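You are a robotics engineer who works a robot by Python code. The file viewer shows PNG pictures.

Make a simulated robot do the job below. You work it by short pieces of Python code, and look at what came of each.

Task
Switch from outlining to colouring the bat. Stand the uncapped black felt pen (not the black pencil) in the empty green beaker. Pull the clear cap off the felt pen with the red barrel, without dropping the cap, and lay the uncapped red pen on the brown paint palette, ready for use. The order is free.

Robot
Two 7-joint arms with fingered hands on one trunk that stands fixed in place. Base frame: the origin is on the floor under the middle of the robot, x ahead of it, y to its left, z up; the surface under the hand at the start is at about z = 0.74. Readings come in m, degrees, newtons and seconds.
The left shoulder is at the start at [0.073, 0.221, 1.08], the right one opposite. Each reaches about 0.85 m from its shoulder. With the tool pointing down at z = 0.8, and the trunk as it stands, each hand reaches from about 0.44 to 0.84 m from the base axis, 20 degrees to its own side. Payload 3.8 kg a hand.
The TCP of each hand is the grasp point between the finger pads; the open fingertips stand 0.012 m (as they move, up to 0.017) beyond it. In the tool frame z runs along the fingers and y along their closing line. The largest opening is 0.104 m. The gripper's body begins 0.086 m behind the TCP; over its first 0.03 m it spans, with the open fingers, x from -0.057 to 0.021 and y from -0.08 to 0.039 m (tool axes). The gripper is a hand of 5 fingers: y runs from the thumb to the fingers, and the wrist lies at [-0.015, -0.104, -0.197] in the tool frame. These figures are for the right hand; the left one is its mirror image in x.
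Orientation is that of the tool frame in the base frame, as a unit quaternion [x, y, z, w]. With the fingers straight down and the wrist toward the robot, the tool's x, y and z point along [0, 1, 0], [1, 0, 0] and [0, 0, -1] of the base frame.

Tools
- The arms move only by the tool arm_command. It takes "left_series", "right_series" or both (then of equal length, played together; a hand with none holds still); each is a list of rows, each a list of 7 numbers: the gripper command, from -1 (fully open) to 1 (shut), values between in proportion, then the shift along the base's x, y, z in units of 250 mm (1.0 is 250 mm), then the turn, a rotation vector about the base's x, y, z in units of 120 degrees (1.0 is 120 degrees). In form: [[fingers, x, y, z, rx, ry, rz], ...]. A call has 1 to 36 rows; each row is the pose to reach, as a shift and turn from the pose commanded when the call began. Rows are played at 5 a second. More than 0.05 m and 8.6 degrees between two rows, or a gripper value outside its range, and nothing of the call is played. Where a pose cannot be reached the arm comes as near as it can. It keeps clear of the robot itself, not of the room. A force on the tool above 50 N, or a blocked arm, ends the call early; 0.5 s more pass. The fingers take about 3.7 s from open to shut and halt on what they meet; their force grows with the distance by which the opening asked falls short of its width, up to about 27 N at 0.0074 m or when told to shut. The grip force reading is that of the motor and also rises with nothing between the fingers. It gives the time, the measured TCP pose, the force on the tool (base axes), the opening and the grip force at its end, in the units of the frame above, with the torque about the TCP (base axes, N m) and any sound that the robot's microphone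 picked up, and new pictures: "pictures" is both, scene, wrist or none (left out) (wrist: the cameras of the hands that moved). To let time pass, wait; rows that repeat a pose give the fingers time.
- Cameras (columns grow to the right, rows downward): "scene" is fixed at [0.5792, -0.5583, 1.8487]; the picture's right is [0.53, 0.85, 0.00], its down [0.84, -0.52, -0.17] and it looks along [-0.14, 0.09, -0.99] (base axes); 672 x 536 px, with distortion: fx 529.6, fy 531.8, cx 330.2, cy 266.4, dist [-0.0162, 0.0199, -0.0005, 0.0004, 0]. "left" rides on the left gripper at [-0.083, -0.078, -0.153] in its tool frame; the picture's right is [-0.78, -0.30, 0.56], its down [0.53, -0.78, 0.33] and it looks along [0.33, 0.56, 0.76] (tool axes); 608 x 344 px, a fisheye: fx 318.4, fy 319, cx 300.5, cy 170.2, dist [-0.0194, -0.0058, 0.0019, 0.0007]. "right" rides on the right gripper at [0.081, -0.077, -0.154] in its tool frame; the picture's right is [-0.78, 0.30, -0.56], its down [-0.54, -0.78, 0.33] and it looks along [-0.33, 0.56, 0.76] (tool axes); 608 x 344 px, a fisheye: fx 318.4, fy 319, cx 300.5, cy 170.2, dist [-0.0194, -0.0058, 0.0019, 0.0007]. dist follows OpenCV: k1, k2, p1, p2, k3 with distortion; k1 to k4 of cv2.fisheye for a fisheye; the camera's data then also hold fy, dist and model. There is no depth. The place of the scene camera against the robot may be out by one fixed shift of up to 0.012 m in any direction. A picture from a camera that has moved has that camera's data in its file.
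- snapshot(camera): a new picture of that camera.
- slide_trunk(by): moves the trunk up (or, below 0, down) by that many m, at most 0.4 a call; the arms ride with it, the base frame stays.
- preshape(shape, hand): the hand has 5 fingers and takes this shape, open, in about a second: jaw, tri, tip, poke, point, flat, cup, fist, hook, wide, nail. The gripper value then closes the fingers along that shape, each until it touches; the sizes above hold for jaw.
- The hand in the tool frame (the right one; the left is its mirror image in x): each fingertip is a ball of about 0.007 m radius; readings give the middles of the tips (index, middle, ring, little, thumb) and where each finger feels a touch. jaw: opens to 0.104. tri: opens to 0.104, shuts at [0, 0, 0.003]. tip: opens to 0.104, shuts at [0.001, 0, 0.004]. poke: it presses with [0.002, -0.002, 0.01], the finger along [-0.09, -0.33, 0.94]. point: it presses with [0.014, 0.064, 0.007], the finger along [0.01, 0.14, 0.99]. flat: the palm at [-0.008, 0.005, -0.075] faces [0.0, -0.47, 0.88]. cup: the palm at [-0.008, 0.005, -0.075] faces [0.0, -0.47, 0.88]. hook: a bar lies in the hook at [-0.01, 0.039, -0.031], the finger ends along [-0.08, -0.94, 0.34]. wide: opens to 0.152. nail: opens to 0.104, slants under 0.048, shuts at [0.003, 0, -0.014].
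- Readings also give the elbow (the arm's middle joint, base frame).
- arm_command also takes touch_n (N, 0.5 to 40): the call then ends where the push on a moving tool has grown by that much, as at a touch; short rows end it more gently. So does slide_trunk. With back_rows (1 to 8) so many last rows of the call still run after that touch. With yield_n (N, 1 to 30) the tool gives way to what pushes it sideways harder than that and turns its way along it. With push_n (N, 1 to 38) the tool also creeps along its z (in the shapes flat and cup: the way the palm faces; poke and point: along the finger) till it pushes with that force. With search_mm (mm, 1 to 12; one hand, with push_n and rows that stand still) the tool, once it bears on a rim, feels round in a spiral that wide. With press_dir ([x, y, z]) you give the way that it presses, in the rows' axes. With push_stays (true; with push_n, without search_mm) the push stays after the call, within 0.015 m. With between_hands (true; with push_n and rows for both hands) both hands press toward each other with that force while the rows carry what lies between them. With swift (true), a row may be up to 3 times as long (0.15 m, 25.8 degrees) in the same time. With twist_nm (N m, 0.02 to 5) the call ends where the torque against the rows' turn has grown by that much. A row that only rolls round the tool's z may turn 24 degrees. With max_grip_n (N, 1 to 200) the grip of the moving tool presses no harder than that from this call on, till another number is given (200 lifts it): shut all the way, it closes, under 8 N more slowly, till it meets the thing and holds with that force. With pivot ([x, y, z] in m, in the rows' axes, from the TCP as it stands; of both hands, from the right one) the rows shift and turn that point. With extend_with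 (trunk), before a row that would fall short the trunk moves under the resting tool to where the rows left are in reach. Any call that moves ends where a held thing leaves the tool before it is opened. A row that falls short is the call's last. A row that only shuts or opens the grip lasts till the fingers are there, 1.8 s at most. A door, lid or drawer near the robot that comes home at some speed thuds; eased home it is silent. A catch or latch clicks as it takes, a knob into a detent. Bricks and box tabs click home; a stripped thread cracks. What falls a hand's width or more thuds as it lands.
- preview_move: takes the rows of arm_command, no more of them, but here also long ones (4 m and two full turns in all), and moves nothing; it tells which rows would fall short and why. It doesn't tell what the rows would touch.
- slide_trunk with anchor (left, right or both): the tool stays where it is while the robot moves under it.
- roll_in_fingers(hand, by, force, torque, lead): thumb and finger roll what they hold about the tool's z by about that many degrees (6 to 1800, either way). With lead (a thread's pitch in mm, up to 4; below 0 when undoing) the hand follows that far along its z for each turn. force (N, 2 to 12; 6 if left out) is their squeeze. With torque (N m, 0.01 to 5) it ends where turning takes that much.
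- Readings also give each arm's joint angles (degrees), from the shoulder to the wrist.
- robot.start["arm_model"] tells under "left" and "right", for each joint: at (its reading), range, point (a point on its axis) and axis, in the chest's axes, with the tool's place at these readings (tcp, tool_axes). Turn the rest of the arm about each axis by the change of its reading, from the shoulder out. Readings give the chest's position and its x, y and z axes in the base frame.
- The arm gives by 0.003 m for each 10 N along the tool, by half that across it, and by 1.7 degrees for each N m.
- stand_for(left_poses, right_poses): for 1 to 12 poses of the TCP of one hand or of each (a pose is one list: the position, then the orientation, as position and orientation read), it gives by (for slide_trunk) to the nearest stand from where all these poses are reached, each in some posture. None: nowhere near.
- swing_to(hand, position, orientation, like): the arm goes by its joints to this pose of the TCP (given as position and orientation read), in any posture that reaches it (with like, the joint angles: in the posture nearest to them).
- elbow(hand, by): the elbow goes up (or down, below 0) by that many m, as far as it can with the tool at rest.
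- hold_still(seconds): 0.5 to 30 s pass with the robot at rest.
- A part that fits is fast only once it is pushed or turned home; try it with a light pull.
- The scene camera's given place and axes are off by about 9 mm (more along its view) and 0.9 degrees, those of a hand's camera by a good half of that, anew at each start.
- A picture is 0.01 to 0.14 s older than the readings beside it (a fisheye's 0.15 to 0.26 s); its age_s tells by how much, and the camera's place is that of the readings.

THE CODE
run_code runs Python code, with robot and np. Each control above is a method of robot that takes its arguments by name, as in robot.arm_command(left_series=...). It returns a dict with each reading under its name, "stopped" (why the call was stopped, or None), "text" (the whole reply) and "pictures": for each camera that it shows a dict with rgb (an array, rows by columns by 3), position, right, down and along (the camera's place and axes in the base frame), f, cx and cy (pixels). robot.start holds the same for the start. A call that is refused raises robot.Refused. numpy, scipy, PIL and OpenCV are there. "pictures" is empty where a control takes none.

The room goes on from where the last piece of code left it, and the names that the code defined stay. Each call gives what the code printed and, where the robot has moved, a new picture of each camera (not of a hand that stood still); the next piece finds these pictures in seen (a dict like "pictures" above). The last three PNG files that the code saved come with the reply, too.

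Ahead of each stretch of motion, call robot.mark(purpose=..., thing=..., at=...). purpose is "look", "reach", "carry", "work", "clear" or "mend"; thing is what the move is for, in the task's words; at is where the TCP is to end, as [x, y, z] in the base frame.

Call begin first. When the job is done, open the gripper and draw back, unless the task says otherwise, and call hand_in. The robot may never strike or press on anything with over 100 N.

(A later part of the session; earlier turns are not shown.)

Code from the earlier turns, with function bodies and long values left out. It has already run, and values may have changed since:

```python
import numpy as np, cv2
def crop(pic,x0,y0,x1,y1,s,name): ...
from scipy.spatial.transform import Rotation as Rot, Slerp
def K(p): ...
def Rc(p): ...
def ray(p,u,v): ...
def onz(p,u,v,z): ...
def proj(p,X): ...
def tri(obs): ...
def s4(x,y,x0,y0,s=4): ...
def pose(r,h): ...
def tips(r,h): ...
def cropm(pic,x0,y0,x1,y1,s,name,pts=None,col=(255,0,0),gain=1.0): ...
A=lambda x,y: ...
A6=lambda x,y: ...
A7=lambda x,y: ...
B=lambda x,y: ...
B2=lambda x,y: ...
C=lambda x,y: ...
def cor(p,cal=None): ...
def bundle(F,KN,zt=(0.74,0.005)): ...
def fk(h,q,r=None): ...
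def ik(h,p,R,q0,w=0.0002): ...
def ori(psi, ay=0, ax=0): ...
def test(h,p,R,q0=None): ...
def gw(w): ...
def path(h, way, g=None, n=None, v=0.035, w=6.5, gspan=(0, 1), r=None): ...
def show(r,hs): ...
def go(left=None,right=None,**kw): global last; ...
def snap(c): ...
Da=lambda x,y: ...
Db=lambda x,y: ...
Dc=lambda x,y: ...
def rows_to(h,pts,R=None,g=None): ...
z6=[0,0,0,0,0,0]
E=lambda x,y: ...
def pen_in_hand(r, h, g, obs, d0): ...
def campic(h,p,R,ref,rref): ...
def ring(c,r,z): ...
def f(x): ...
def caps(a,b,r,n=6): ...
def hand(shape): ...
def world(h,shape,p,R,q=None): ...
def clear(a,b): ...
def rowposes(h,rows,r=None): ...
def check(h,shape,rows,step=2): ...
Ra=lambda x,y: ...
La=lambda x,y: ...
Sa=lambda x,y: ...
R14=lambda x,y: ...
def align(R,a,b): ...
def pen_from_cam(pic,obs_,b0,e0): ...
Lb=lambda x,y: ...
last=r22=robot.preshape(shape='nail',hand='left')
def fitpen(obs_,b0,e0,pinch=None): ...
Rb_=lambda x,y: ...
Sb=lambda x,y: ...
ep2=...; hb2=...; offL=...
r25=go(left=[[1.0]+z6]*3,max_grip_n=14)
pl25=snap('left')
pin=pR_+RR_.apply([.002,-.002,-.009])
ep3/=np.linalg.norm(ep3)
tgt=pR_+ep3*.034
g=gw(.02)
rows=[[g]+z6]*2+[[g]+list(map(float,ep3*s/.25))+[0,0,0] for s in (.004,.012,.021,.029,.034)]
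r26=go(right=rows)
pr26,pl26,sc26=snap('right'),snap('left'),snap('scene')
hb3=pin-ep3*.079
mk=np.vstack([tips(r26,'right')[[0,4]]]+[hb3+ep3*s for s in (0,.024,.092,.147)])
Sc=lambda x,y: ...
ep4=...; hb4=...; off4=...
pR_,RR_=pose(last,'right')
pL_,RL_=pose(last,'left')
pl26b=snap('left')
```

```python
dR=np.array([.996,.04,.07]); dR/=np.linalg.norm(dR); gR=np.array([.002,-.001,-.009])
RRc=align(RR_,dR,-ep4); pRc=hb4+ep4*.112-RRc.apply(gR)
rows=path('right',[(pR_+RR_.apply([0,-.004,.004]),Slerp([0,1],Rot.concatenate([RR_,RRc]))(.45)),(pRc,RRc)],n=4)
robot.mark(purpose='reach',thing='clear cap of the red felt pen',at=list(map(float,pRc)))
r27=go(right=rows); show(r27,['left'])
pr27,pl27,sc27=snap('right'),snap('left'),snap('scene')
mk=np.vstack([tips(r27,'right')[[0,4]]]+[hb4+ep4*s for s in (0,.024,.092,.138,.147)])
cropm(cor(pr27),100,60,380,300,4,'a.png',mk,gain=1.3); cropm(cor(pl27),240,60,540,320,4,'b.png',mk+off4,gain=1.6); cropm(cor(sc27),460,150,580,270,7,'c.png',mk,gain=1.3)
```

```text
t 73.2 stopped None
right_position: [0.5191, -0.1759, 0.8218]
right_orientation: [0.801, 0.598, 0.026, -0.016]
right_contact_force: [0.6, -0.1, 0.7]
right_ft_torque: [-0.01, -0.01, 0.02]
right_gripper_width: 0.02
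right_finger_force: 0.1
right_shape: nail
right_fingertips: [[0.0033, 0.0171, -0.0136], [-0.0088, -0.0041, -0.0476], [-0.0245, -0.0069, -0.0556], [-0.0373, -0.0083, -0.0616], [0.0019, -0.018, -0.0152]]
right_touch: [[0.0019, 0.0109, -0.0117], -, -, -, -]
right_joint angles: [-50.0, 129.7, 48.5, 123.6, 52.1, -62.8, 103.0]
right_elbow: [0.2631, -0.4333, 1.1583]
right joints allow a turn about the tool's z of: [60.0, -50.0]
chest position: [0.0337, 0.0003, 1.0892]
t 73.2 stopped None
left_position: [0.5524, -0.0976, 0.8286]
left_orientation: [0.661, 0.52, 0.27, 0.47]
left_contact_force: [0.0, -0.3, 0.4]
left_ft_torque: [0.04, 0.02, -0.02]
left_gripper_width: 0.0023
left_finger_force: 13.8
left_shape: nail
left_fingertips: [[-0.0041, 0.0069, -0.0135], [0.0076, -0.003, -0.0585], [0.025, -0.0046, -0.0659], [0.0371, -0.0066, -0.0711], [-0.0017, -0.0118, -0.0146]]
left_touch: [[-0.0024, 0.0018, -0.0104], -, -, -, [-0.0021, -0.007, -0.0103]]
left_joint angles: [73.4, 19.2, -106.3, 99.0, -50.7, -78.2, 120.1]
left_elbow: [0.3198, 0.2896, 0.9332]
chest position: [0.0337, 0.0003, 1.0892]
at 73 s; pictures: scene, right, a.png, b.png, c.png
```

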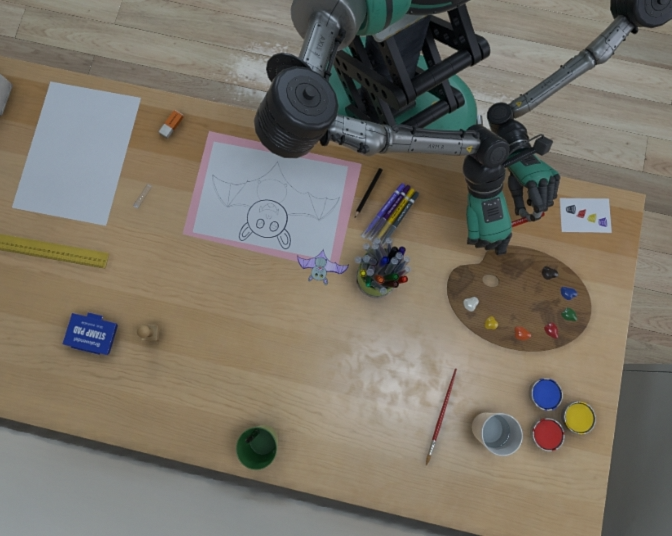

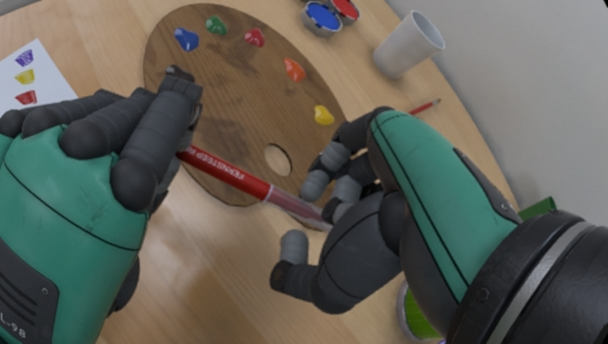

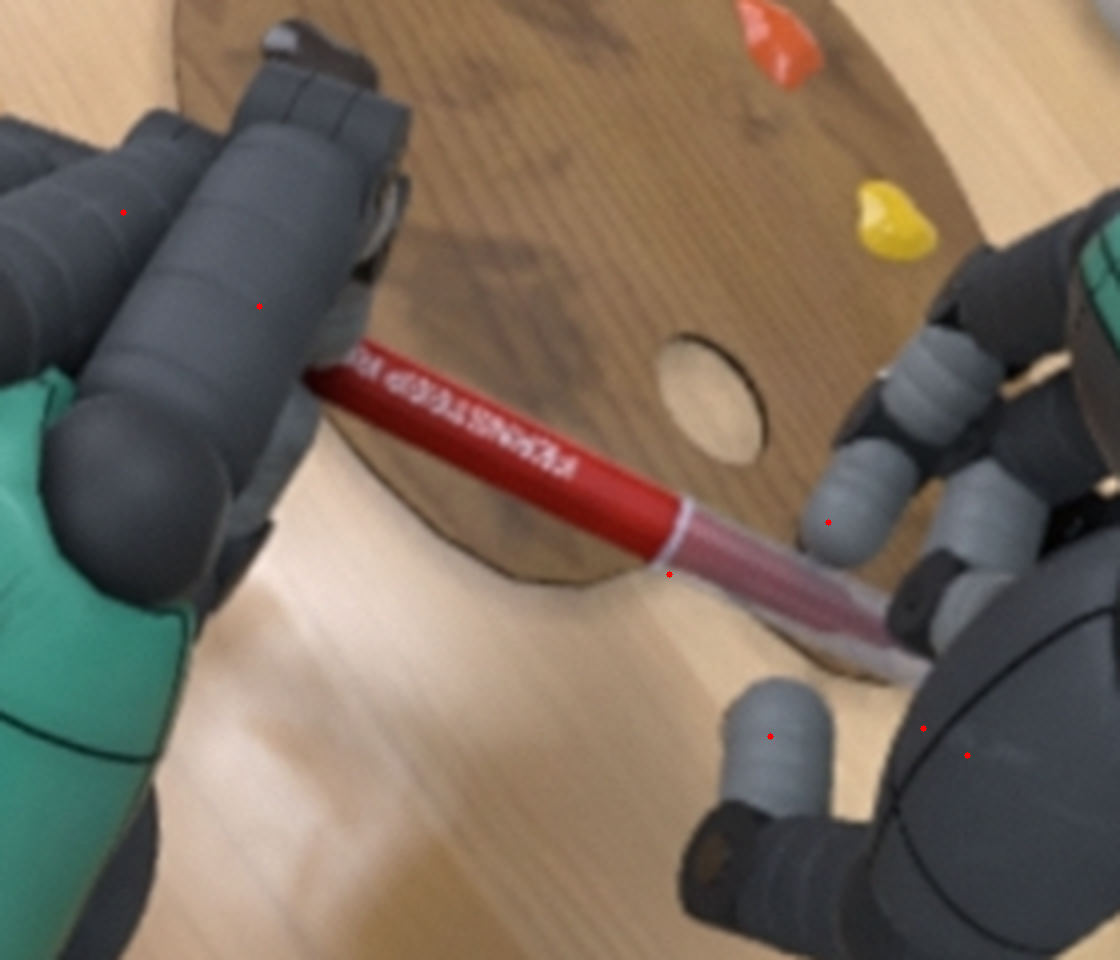

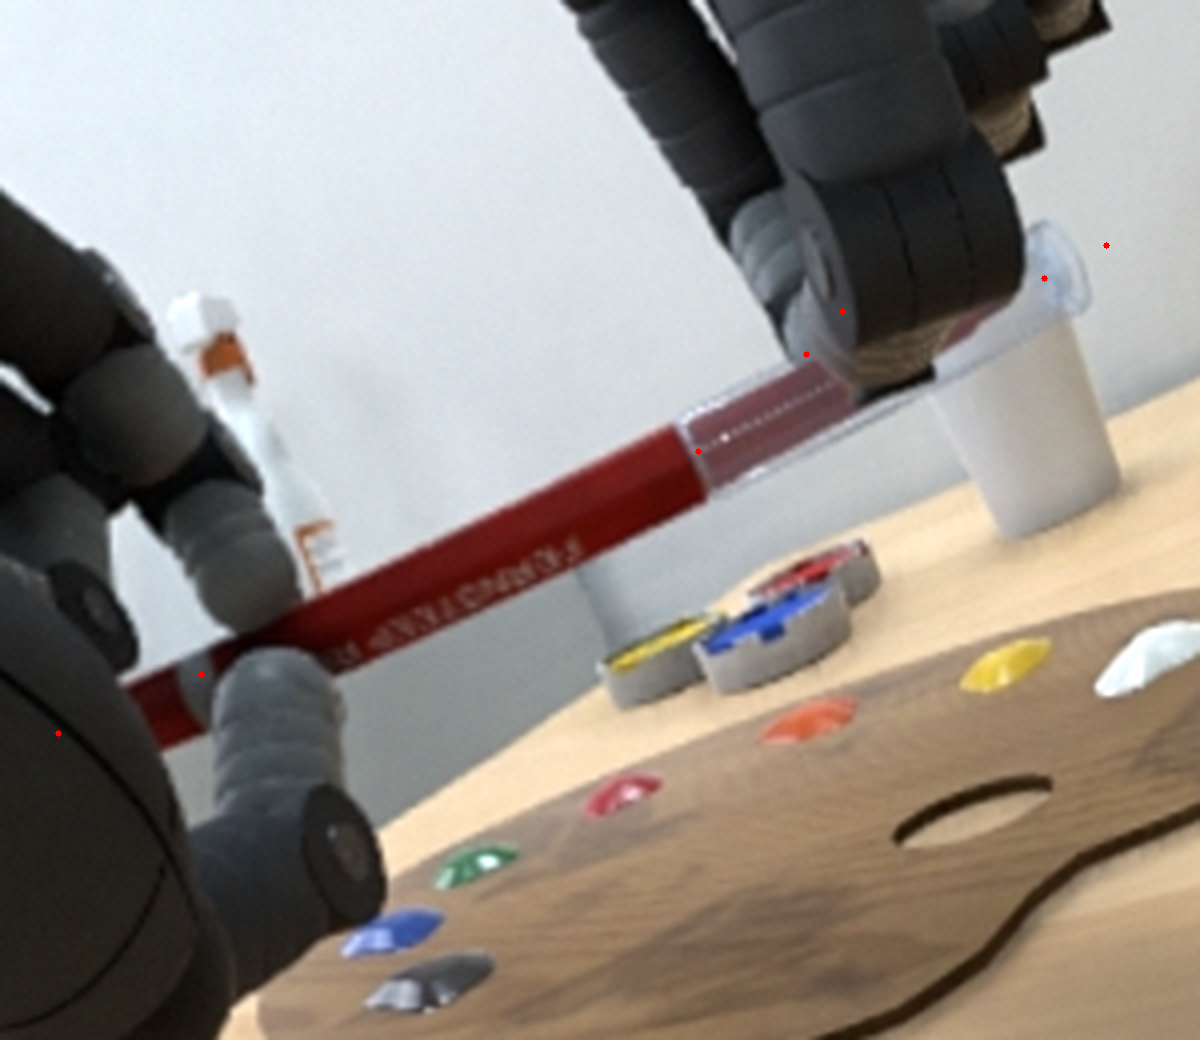

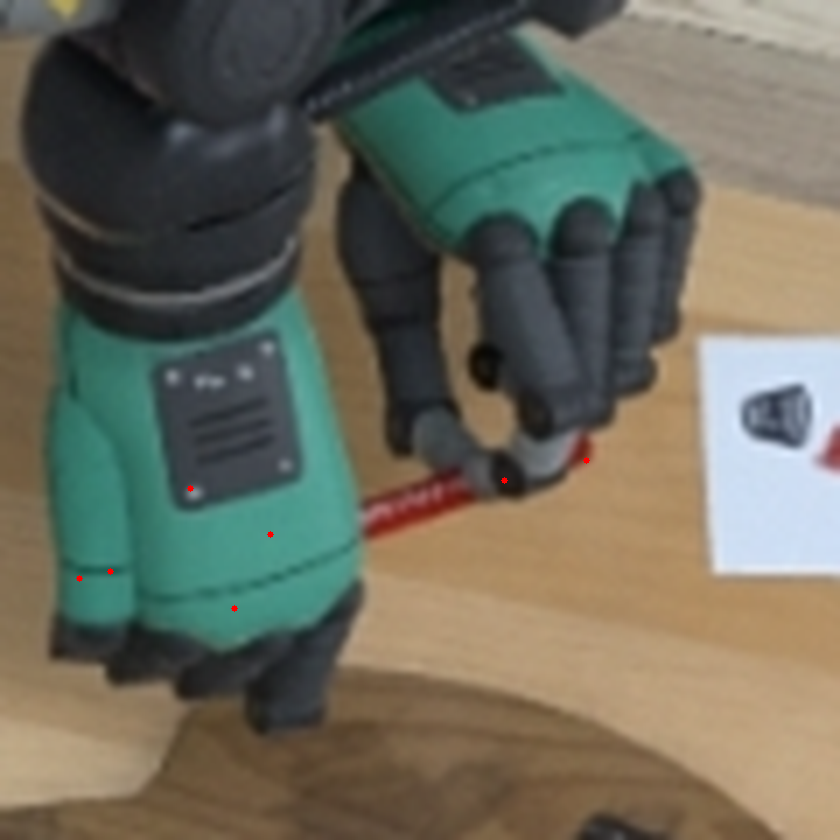

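```python
pR_,RR_=pose(last,'right'); dv=list(map(float,RR_.apply([0,.002,0])/.25))
r28=go(right=[[1.0]+dv+[0,0,0]]*4,max_grip_n=5); show(r28,['left'])
pr28,pl28=snap('right'),snap('left')
mk=np.vstack([tips(r28,'right')[[0,4]]]+[hb4+ep4*s for s in (0,.024,.092,.138,.147)])
cropm(cor(pr28),100,60,380,300,4,'a.png',mk,gain=1.3); cropm(cor(pl28),240,60,540,320,4,'b.png',mk+off4,gain=1.6)
```

```text
t 74.2 stopped None
right_position: [0.5203, -0.1764, 0.8213]
right_orientation: [0.801, 0.598, 0.026, -0.016]
right_contact_force: [-1.2, 0.2, -0.7]
right_mean force: [0.02, 0.04, 0.04]
right_ft_torque: [0.02, -0.03, -0.03]
right_gripper_width: 0.0151
right_finger_force: 0.1
right_shape: nail
right_fingertips: [[0.0034, 0.0157, -0.0137], [-0.0088, -0.0041, -0.0476], [-0.0245, -0.0069, -0.0556], [-0.0373, -0.0083, -0.0616], [0.0014, -0.0107, -0.014]]
right_touch: [-, -, -, -, [0.0019, -0.0048, -0.0136]]
right_joint angles: [-50.1, 129.8, 48.5, 123.2, 52.2, -62.6, 102.8]
right_elbow: [0.2619, -0.4322, 1.1609]
right joints allow a turn about the tool's z of: [60.0, -50.0]
chest position: [0.0335, 0.0001, 1.0894]
t 74.2 stopped None
left_position: [0.5523, -0.0977, 0.8275]
left_orientation: [0.66, 0.52, 0.272, 0.469]
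left_contact_force: [0.4, 0.8, 0.2]
left_mean force: [-0.22, 0.23, 0.03]
left_ft_torque: [0.01, 0.02, 0.04]
left_gripper_width: 0.0024
left_finger_force: 13.8
left_shape: nail
left_fingertips: [[-0.0059, 0.007, -0.0129], [0.0076, -0.003, -0.0585], [0.025, -0.0046, -0.0659], [0.0371, -0.0066, -0.0711], [-0.0034, -0.0115, -0.014]]
left_touch: [[-0.0065, 0.002, -0.0089], -, -, -, [-0.0056, -0.0071, -0.0088]]
left_joint angles: [73.4, 19.1, -106.3, 98.9, -50.7, -78.3, 120.0]
left_elbow: [0.3187, 0.2902, 0.9359]
chest position: [0.0335, 0.0001, 1.0894]
at 75 s; pictures: scene, right, a.png, b.png
```

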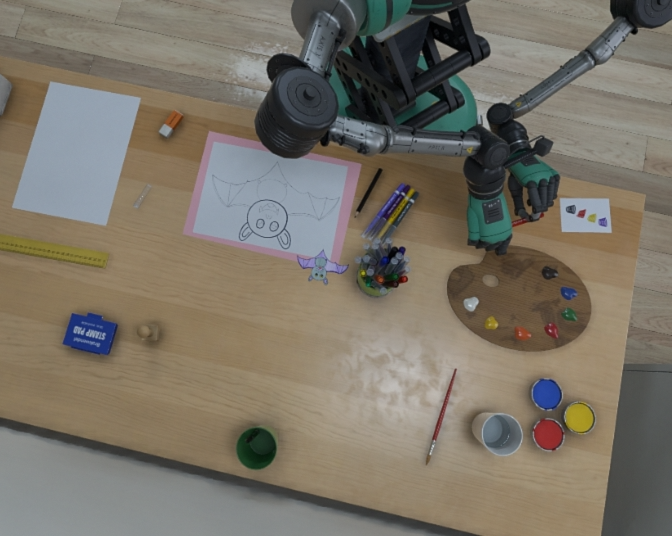

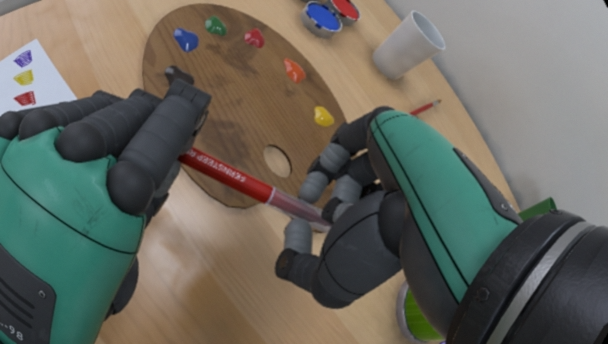

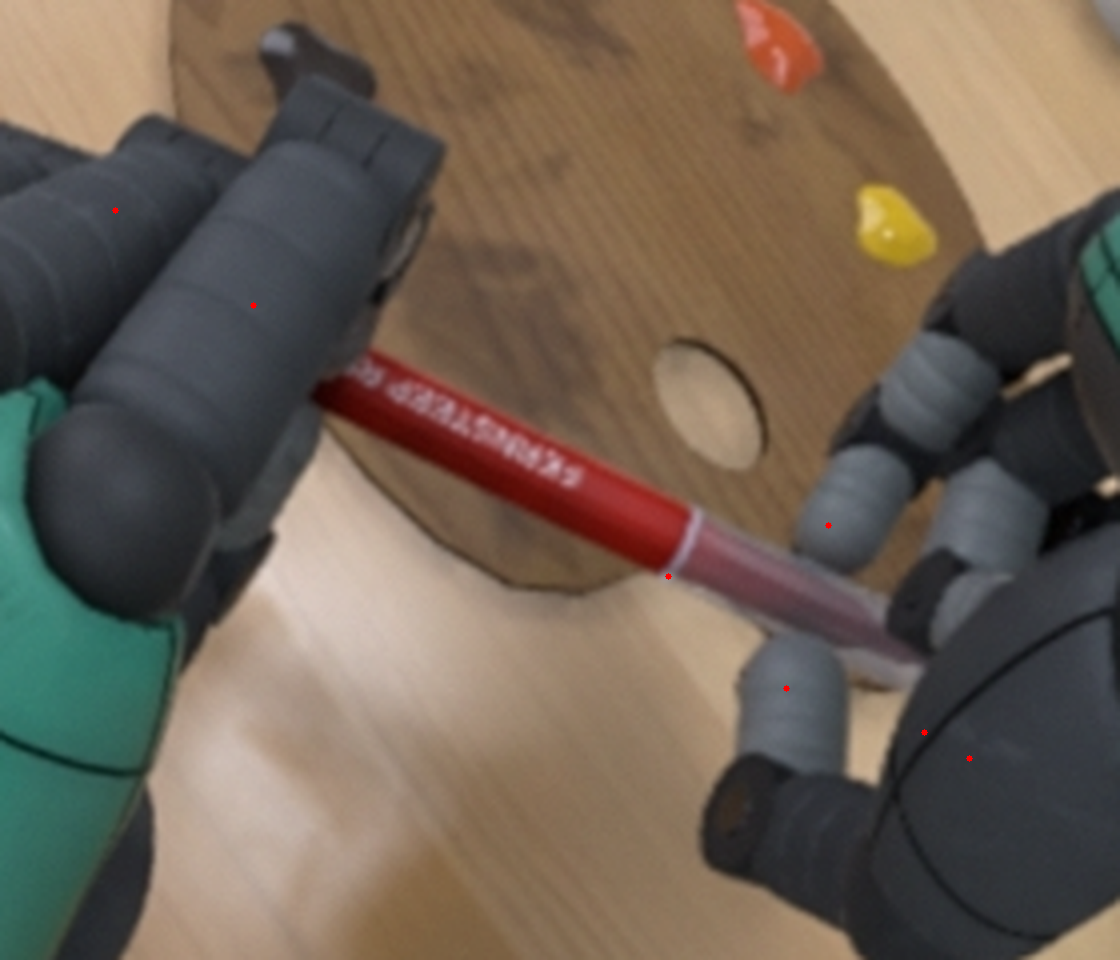

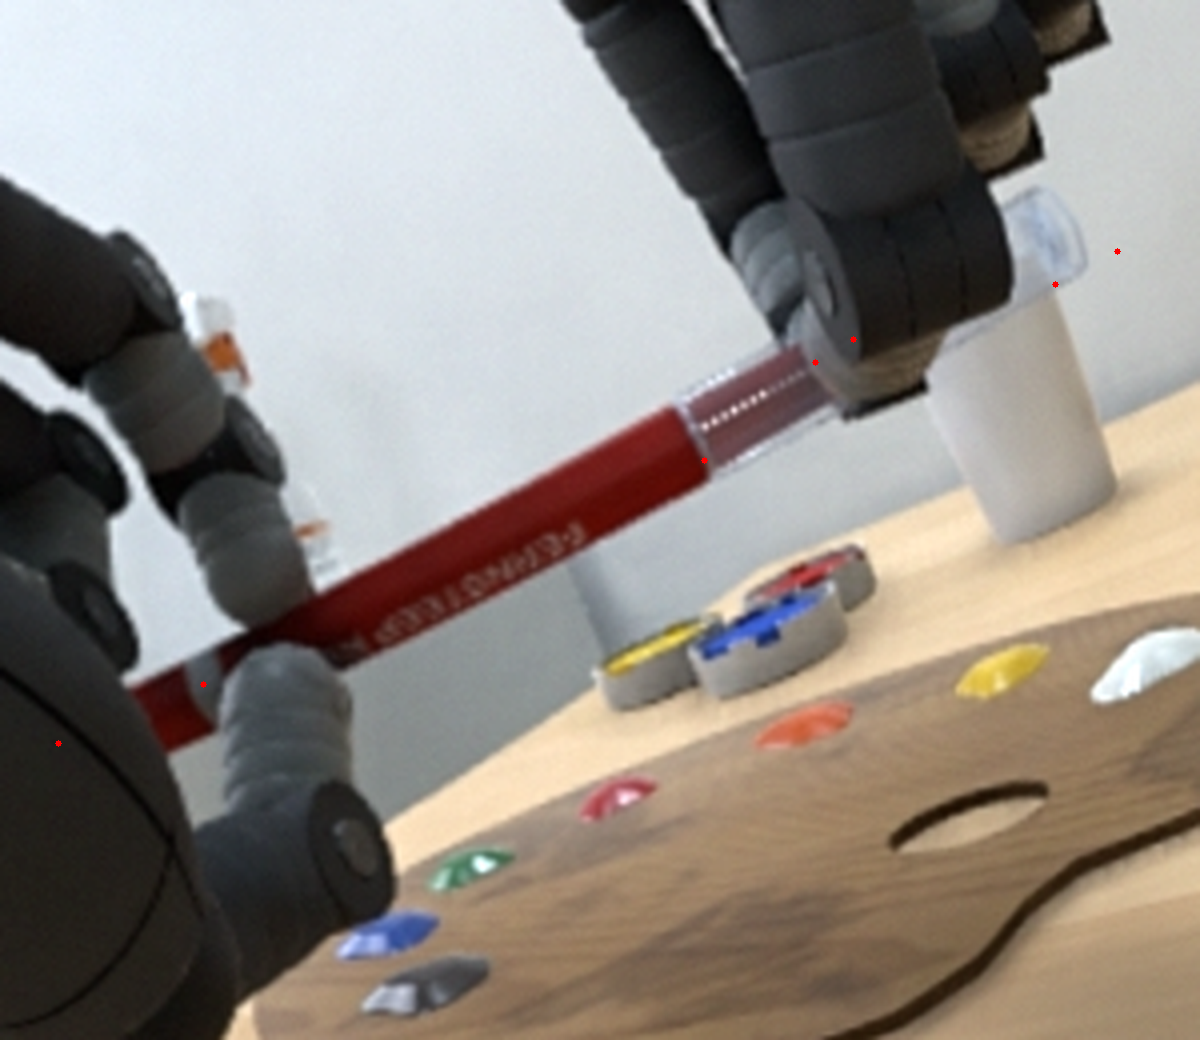

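```python
pR_,RR_=pose(last,'right'); dv=list(map(float,RR_.apply([0,.001,-.003])/.25))
r29=go(right=[[1.0]+dv+[0,0,0]]*6); show(r29,['left'])
pr29,pl29=snap('right'),snap('left')
mk=np.vstack([tips(r29,'right')[[0,4]]])
cropm(cor(pr29),100,60,380,300,4,'a.png',mk,gain=1.3); cropm(cor(pl29),240,60,540,320,4,'b.png',mk+off4,gain=1.6)
```

```text
t 76.0 stopped None
right_position: [0.5215, -0.1781, 0.8232]
right_orientation: [0.801, 0.598, 0.026, -0.016]
right_contact_force: [0.8, 0.2, -0.3]
right_mean force: [-0.27, 0.45, -0.77]
right_ft_torque: [0.01, 0.0, 0.02]
right_gripper_width: 0.0104
right_finger_force: 5.2
right_shape: nail
right_fingertips: [[0.0028, 0.0124, -0.0138], [-0.0083, -0.0025, -0.0572], [-0.0248, -0.0054, -0.0642], [-0.0372, -0.006, -0.0689], [0.0033, -0.0108, -0.0156]]
right_touch: [[0.0033, 0.0072, -0.0126], -, -, -, [0.0021, -0.0046, -0.013]]
right_joint angles: [-49.8, 129.7, 48.6, 123.1, 52.7, -62.6, 102.3]
right_elbow: [0.2622, -0.4313, 1.1566]
right joints allow a turn about the tool's z of: [60.0, -50.0]
chest position: [0.0335, 0.0001, 1.0894]
t 76.0 stopped None
left_position: [0.552, -0.0979, 0.8274]
left_orientation: [0.66, 0.52, 0.272, 0.469]
left_contact_force: [0.1, 0.5, -0.2]
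left_mean force: [0.41, -0.25, 0.53]
left_ft_torque: [-0.01, 0.03, 0.04]
left_gripper_width: 0.0023
left_finger_force: 13.9
left_shape: nail
left_fingertips: [[-0.0059, 0.007, -0.0129], [0.0076, -0.003, -0.0585], [0.025, -0.0046, -0.0659], [0.0371, -0.0066, -0.0711], [-0.0034, -0.0115, -0.014]]
left_touch: [[-0.0064, 0.0013, -0.0087], -, -, -, [-0.0033, -0.007, -0.0089]]
left_joint angles: [73.4, 19.0, -106.3, 99.0, -50.7, -78.3, 120.0]
left_elbow: [0.3186, 0.2905, 0.9345]
chest position: [0.0335, 0.0001, 1.0894]
at 76 s; pictures: scene, right, a.png, b.png
```

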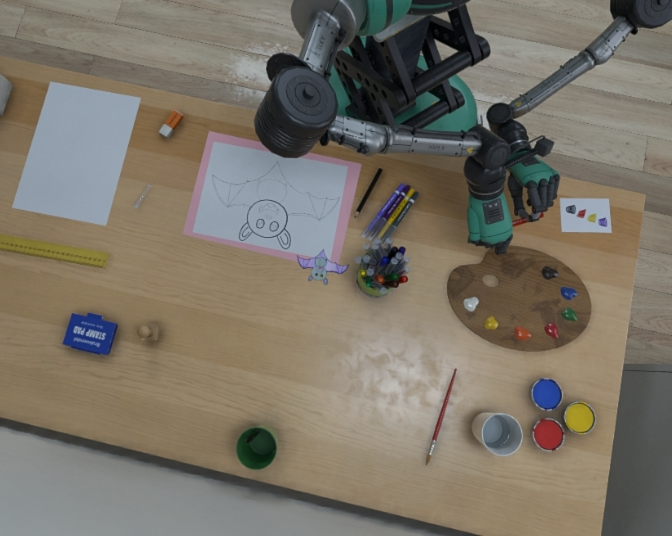

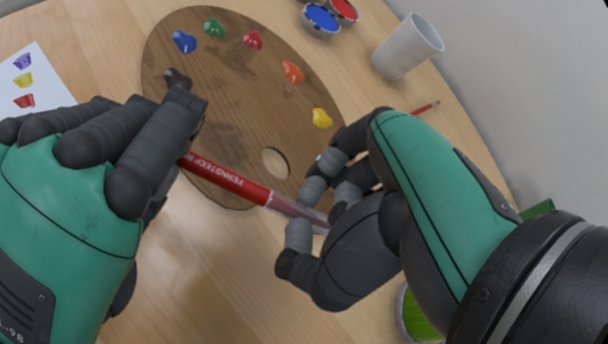

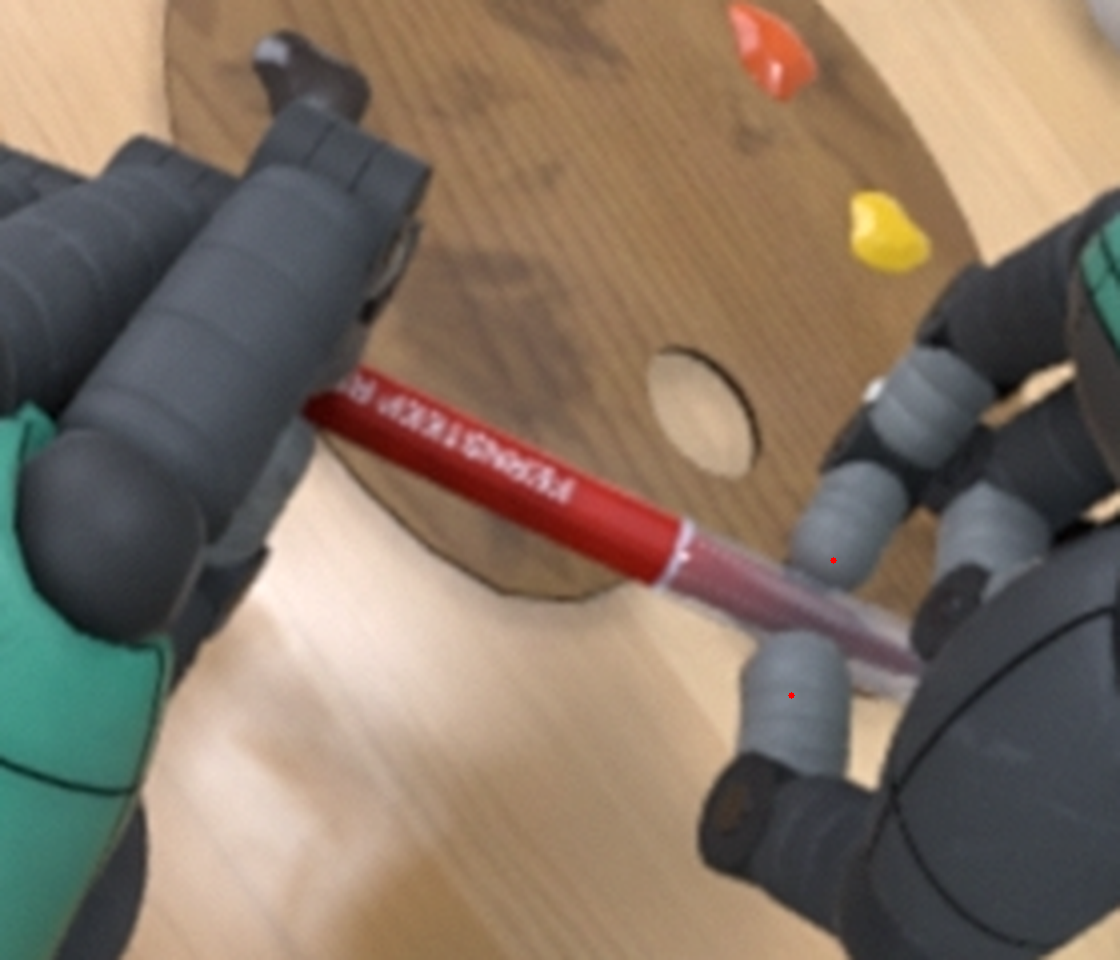

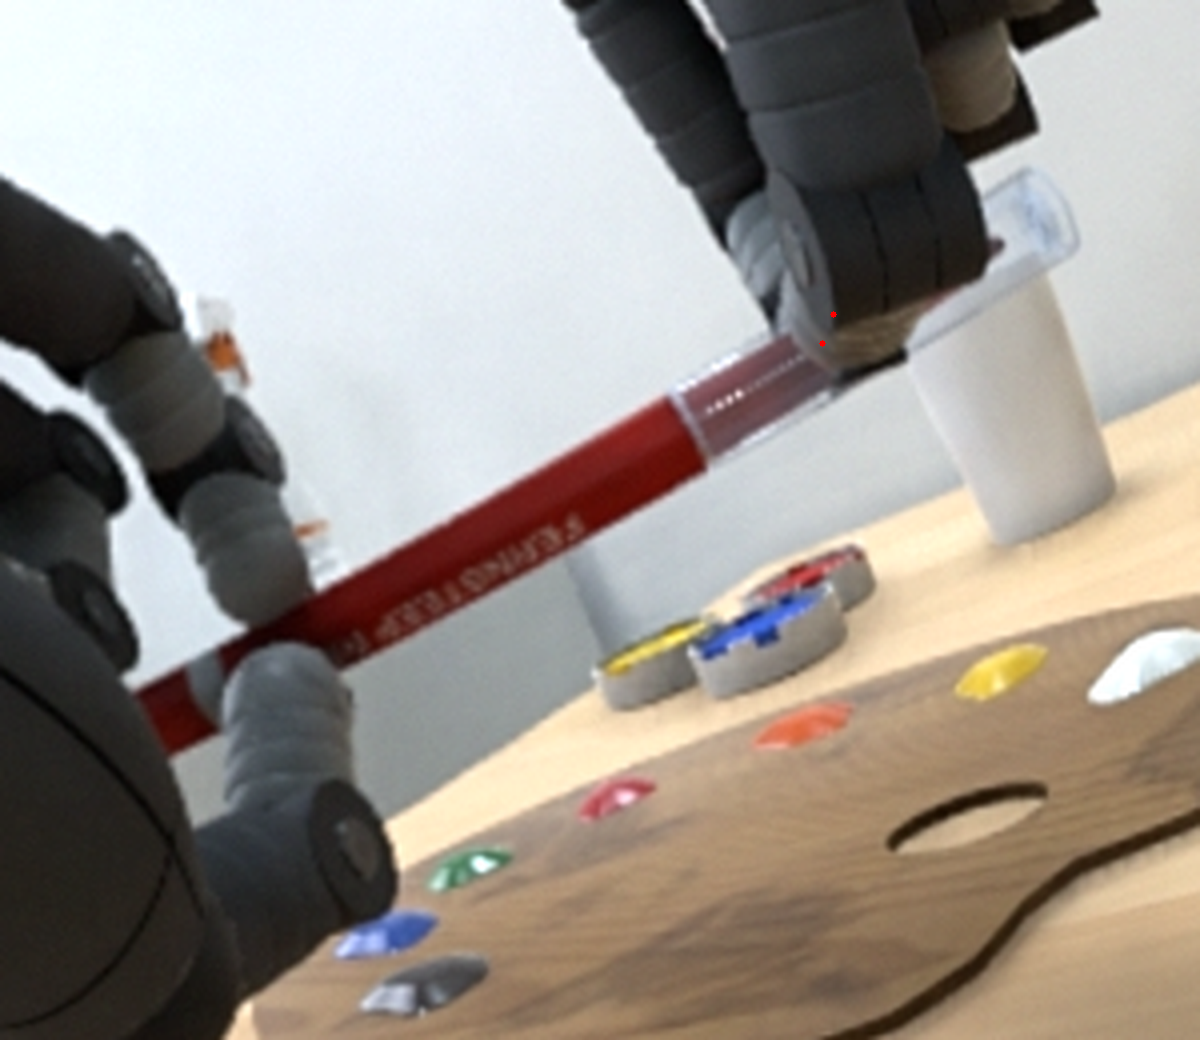

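```python
def pinchpt(r,h):
    p,R=pose(r,h); return p+R.apply([.003,.001,-.0115] if h=='right' else [-.005,-.0028,-.008])
ax_=pinchpt(last,'right')-pinchpt(last,'left'); print(np.linalg.norm(ax_)); ax_/=np.linalg.norm(ax_); print(ax_)
robot.mark(purpose='work',thing='clear cap of the red felt pen (pull it off)',at=list(map(float,pose(last,'right')[0]+ax_*.075)))
r30=go(right=[[1.0]+z6]*3+[[1.0]+list(map(float,ax_*s/.25))+[0,0,0] for s in (.001,.0025,.004,.0055,.007,.0085)],max_grip_n=13); show(r30,['left'])
pr30,pl30=snap('right'),snap('left')
cropm(cor(pr30),100,60,380,300,4,'a.png',None,gain=1.3); cropm(cor(pl30),240,60,540,320,4,'b.png',None,gain=1.6)
```

```text
0.07896386900096443
[-0.2458 -0.9663  0.0766]
t 78.2 stopped None
right_position: [0.5208, -0.1835, 0.824]
right_orientation: [0.799, 0.6, 0.026, -0.016]
right_contact_force: [1.1, 6.7, 0.1]
right_ft_torque: [-0.02, 0.0, 0.03]
right_gripper_width: 0.0062
right_finger_force: 13.1
right_shape: nail
right_fingertips: [[0.0039, 0.0109, -0.0138], [-0.0096, -0.0019, -0.0576], [-0.0261, -0.0043, -0.0646], [-0.0369, -0.0061, -0.0704], [0.0039, -0.0096, -0.0139]]
right_touch: [[0.0022, 0.0061, -0.0098], -, -, -, [0.0043, -0.0053, -0.0106]]
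right_joint angles: [-49.2, 128.2, 48.0, 123.8, 52.3, -62.3, 101.5]
right_elbow: [0.2555, -0.436, 1.1567]
right joints allow a turn about the tool's z of: [70.0, -50.0]
chest position: [0.0335, 0.0001, 1.0894]
t 78.2 stopped None
left_position: [0.5501, -0.1009, 0.8287]
left_orientation: [0.662, 0.518, 0.271, 0.47]
left_contact_force: [-1.1, -6.3, 1.2]
left_ft_torque: [0.07, -0.01, 0.07]
left_gripper_width: 0.0017
left_finger_force: 14.5
left_shape: nail
left_fingertips: [[-0.0059, 0.007, -0.0129], [0.0076, -0.003, -0.0585], [0.025, -0.0046, -0.0659], [0.0371, -0.0066, -0.0711], [-0.0053, -0.0119, -0.015]]
left_touch: [[-0.0056, 0.0023, -0.0079], -, -, -, [-0.0068, -0.0073, -0.0086]]
left_joint angles: [73.3, 18.8, -106.3, 98.9, -50.6, -78.3, 119.8]
left_elbow: [0.3162, 0.2901, 0.9346]
chest position: [0.0335, 0.0001, 1.0894]
at 78 s; pictures: scene, right, a.png, b.png
```

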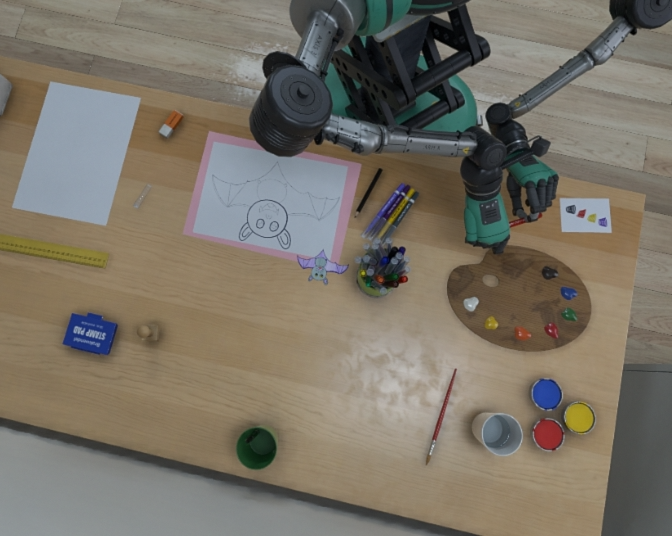

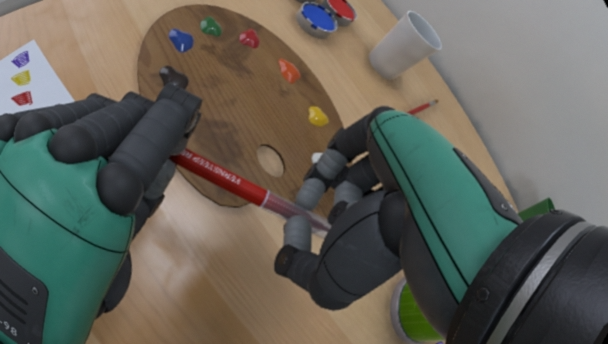

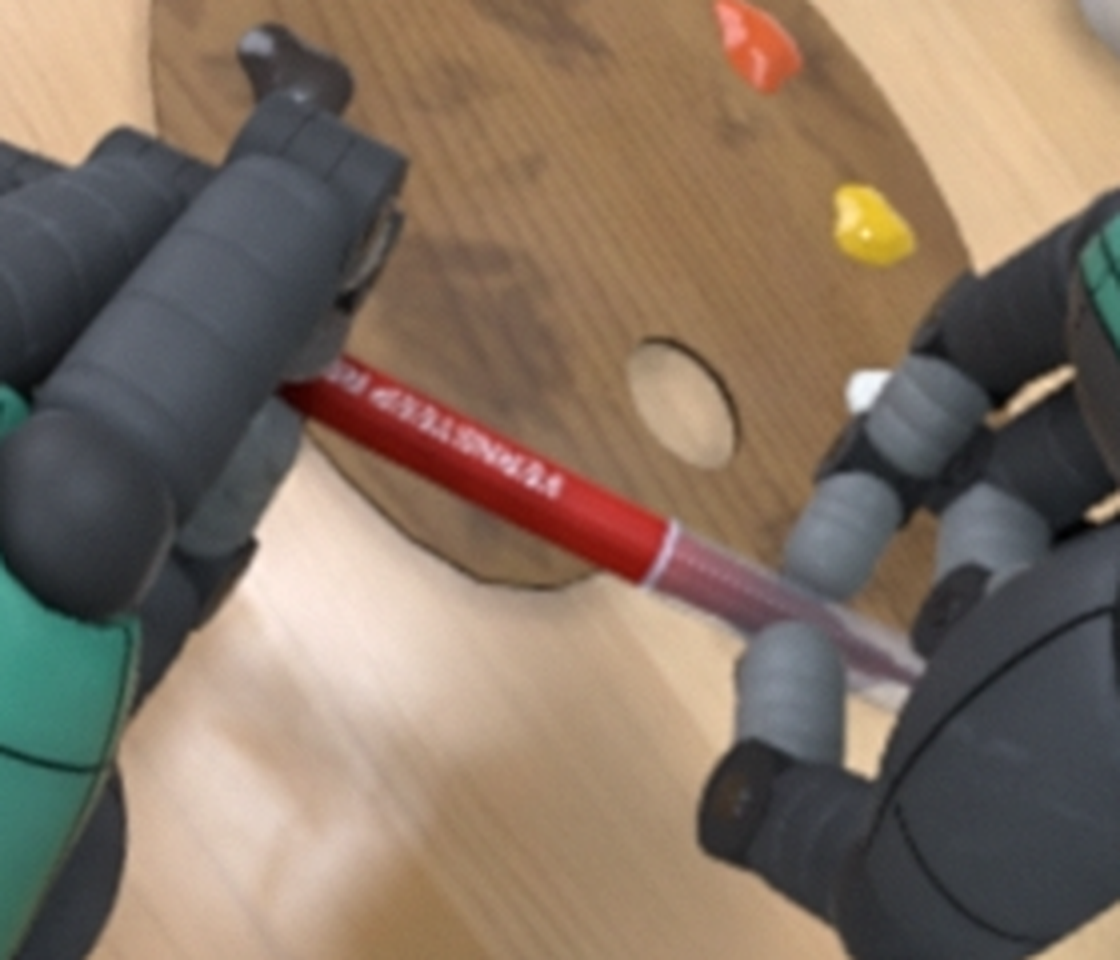

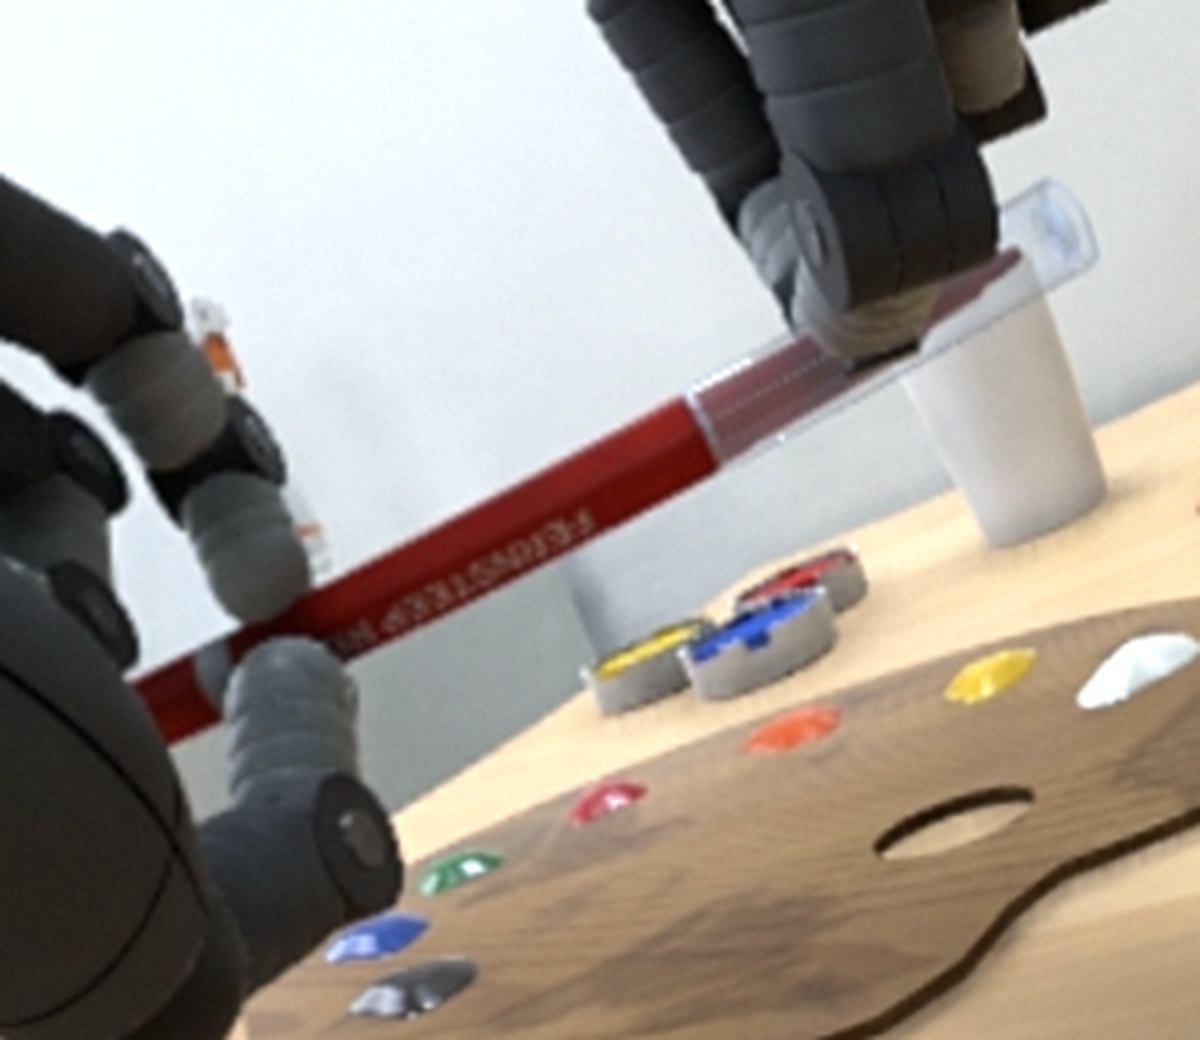

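```python
r31=go(right=[[1.0]+list(map(float,ax_*s/.25))+[0,0,0] for s in (.001,.0025,.004,.0055,.007)]); show(r31,['left'])
pr31,pl31=snap('right'),snap('left')
cropm(cor(pr31),100,60,380,300,4,'a.png',None,gain=1.3); cropm(cor(pl31),240,60,540,320,4,'b.png',None,gain=1.6)
```

```text
t 79.7 stopped None
right_position: [0.5186, -0.1941, 0.8255]
right_orientation: [0.802, 0.597, 0.027, -0.016]
right_contact_force: [-0.2, 0.3, 0.0]
right_ft_torque: [-0.02, 0.01, -0.03]
right_gripper_width: 0.0061
right_finger_force: 13.3
right_shape: nail
right_fingertips: [[0.003, 0.0104, -0.0127], [-0.0081, -0.0018, -0.0591], [-0.0247, -0.0043, -0.0642], [-0.0369, -0.0061, -0.0704], [0.0032, -0.0094, -0.0151]]
right_touch: [[0.0019, 0.0059, -0.0098], -, -, -, [0.0054, -0.0043, -0.0105]]
right_joint angles: [-48.4, 126.4, 47.2, 124.4, 52.1, -62.2, 100.7]
right_elbow: [0.2488, -0.4438, 1.1535]
right joints allow a turn about the tool's z of: [80.0, -50.0]
chest position: [0.0335, 0.0001, 1.0894]
heard: pop
t 79.7 stopped None
left_position: [0.5516, -0.0981, 0.8282]
left_orientation: [0.66, 0.52, 0.272, 0.469]
left_contact_force: [0.4, 0.2, 0.6]
left_ft_torque: [0.0, -0.01, 0.02]
left_gripper_width: 0.0016
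left_finger_force: 13.7
left_shape: nail
left_fingertips: [[-0.0048, 0.0062, -0.0121], [0.0076, -0.003, -0.0585], [0.025, -0.0046, -0.0659], [0.0371, -0.0066, -0.0711], [-0.0053, -0.0119, -0.015]]
left_touch: [[-0.0037, 0.003, -0.008], -, -, -, [-0.006, -0.0069, -0.009]]
left_joint angles: [73.4, 19.1, -106.3, 99.0, -50.7, -78.3, 119.9]
left_elbow: [0.3167, 0.2893, 0.935]
chest position: [0.0335, 0.0001, 1.0894]
heard: pop
at 80 s; pictures: scene, right, a.png, b.png
```

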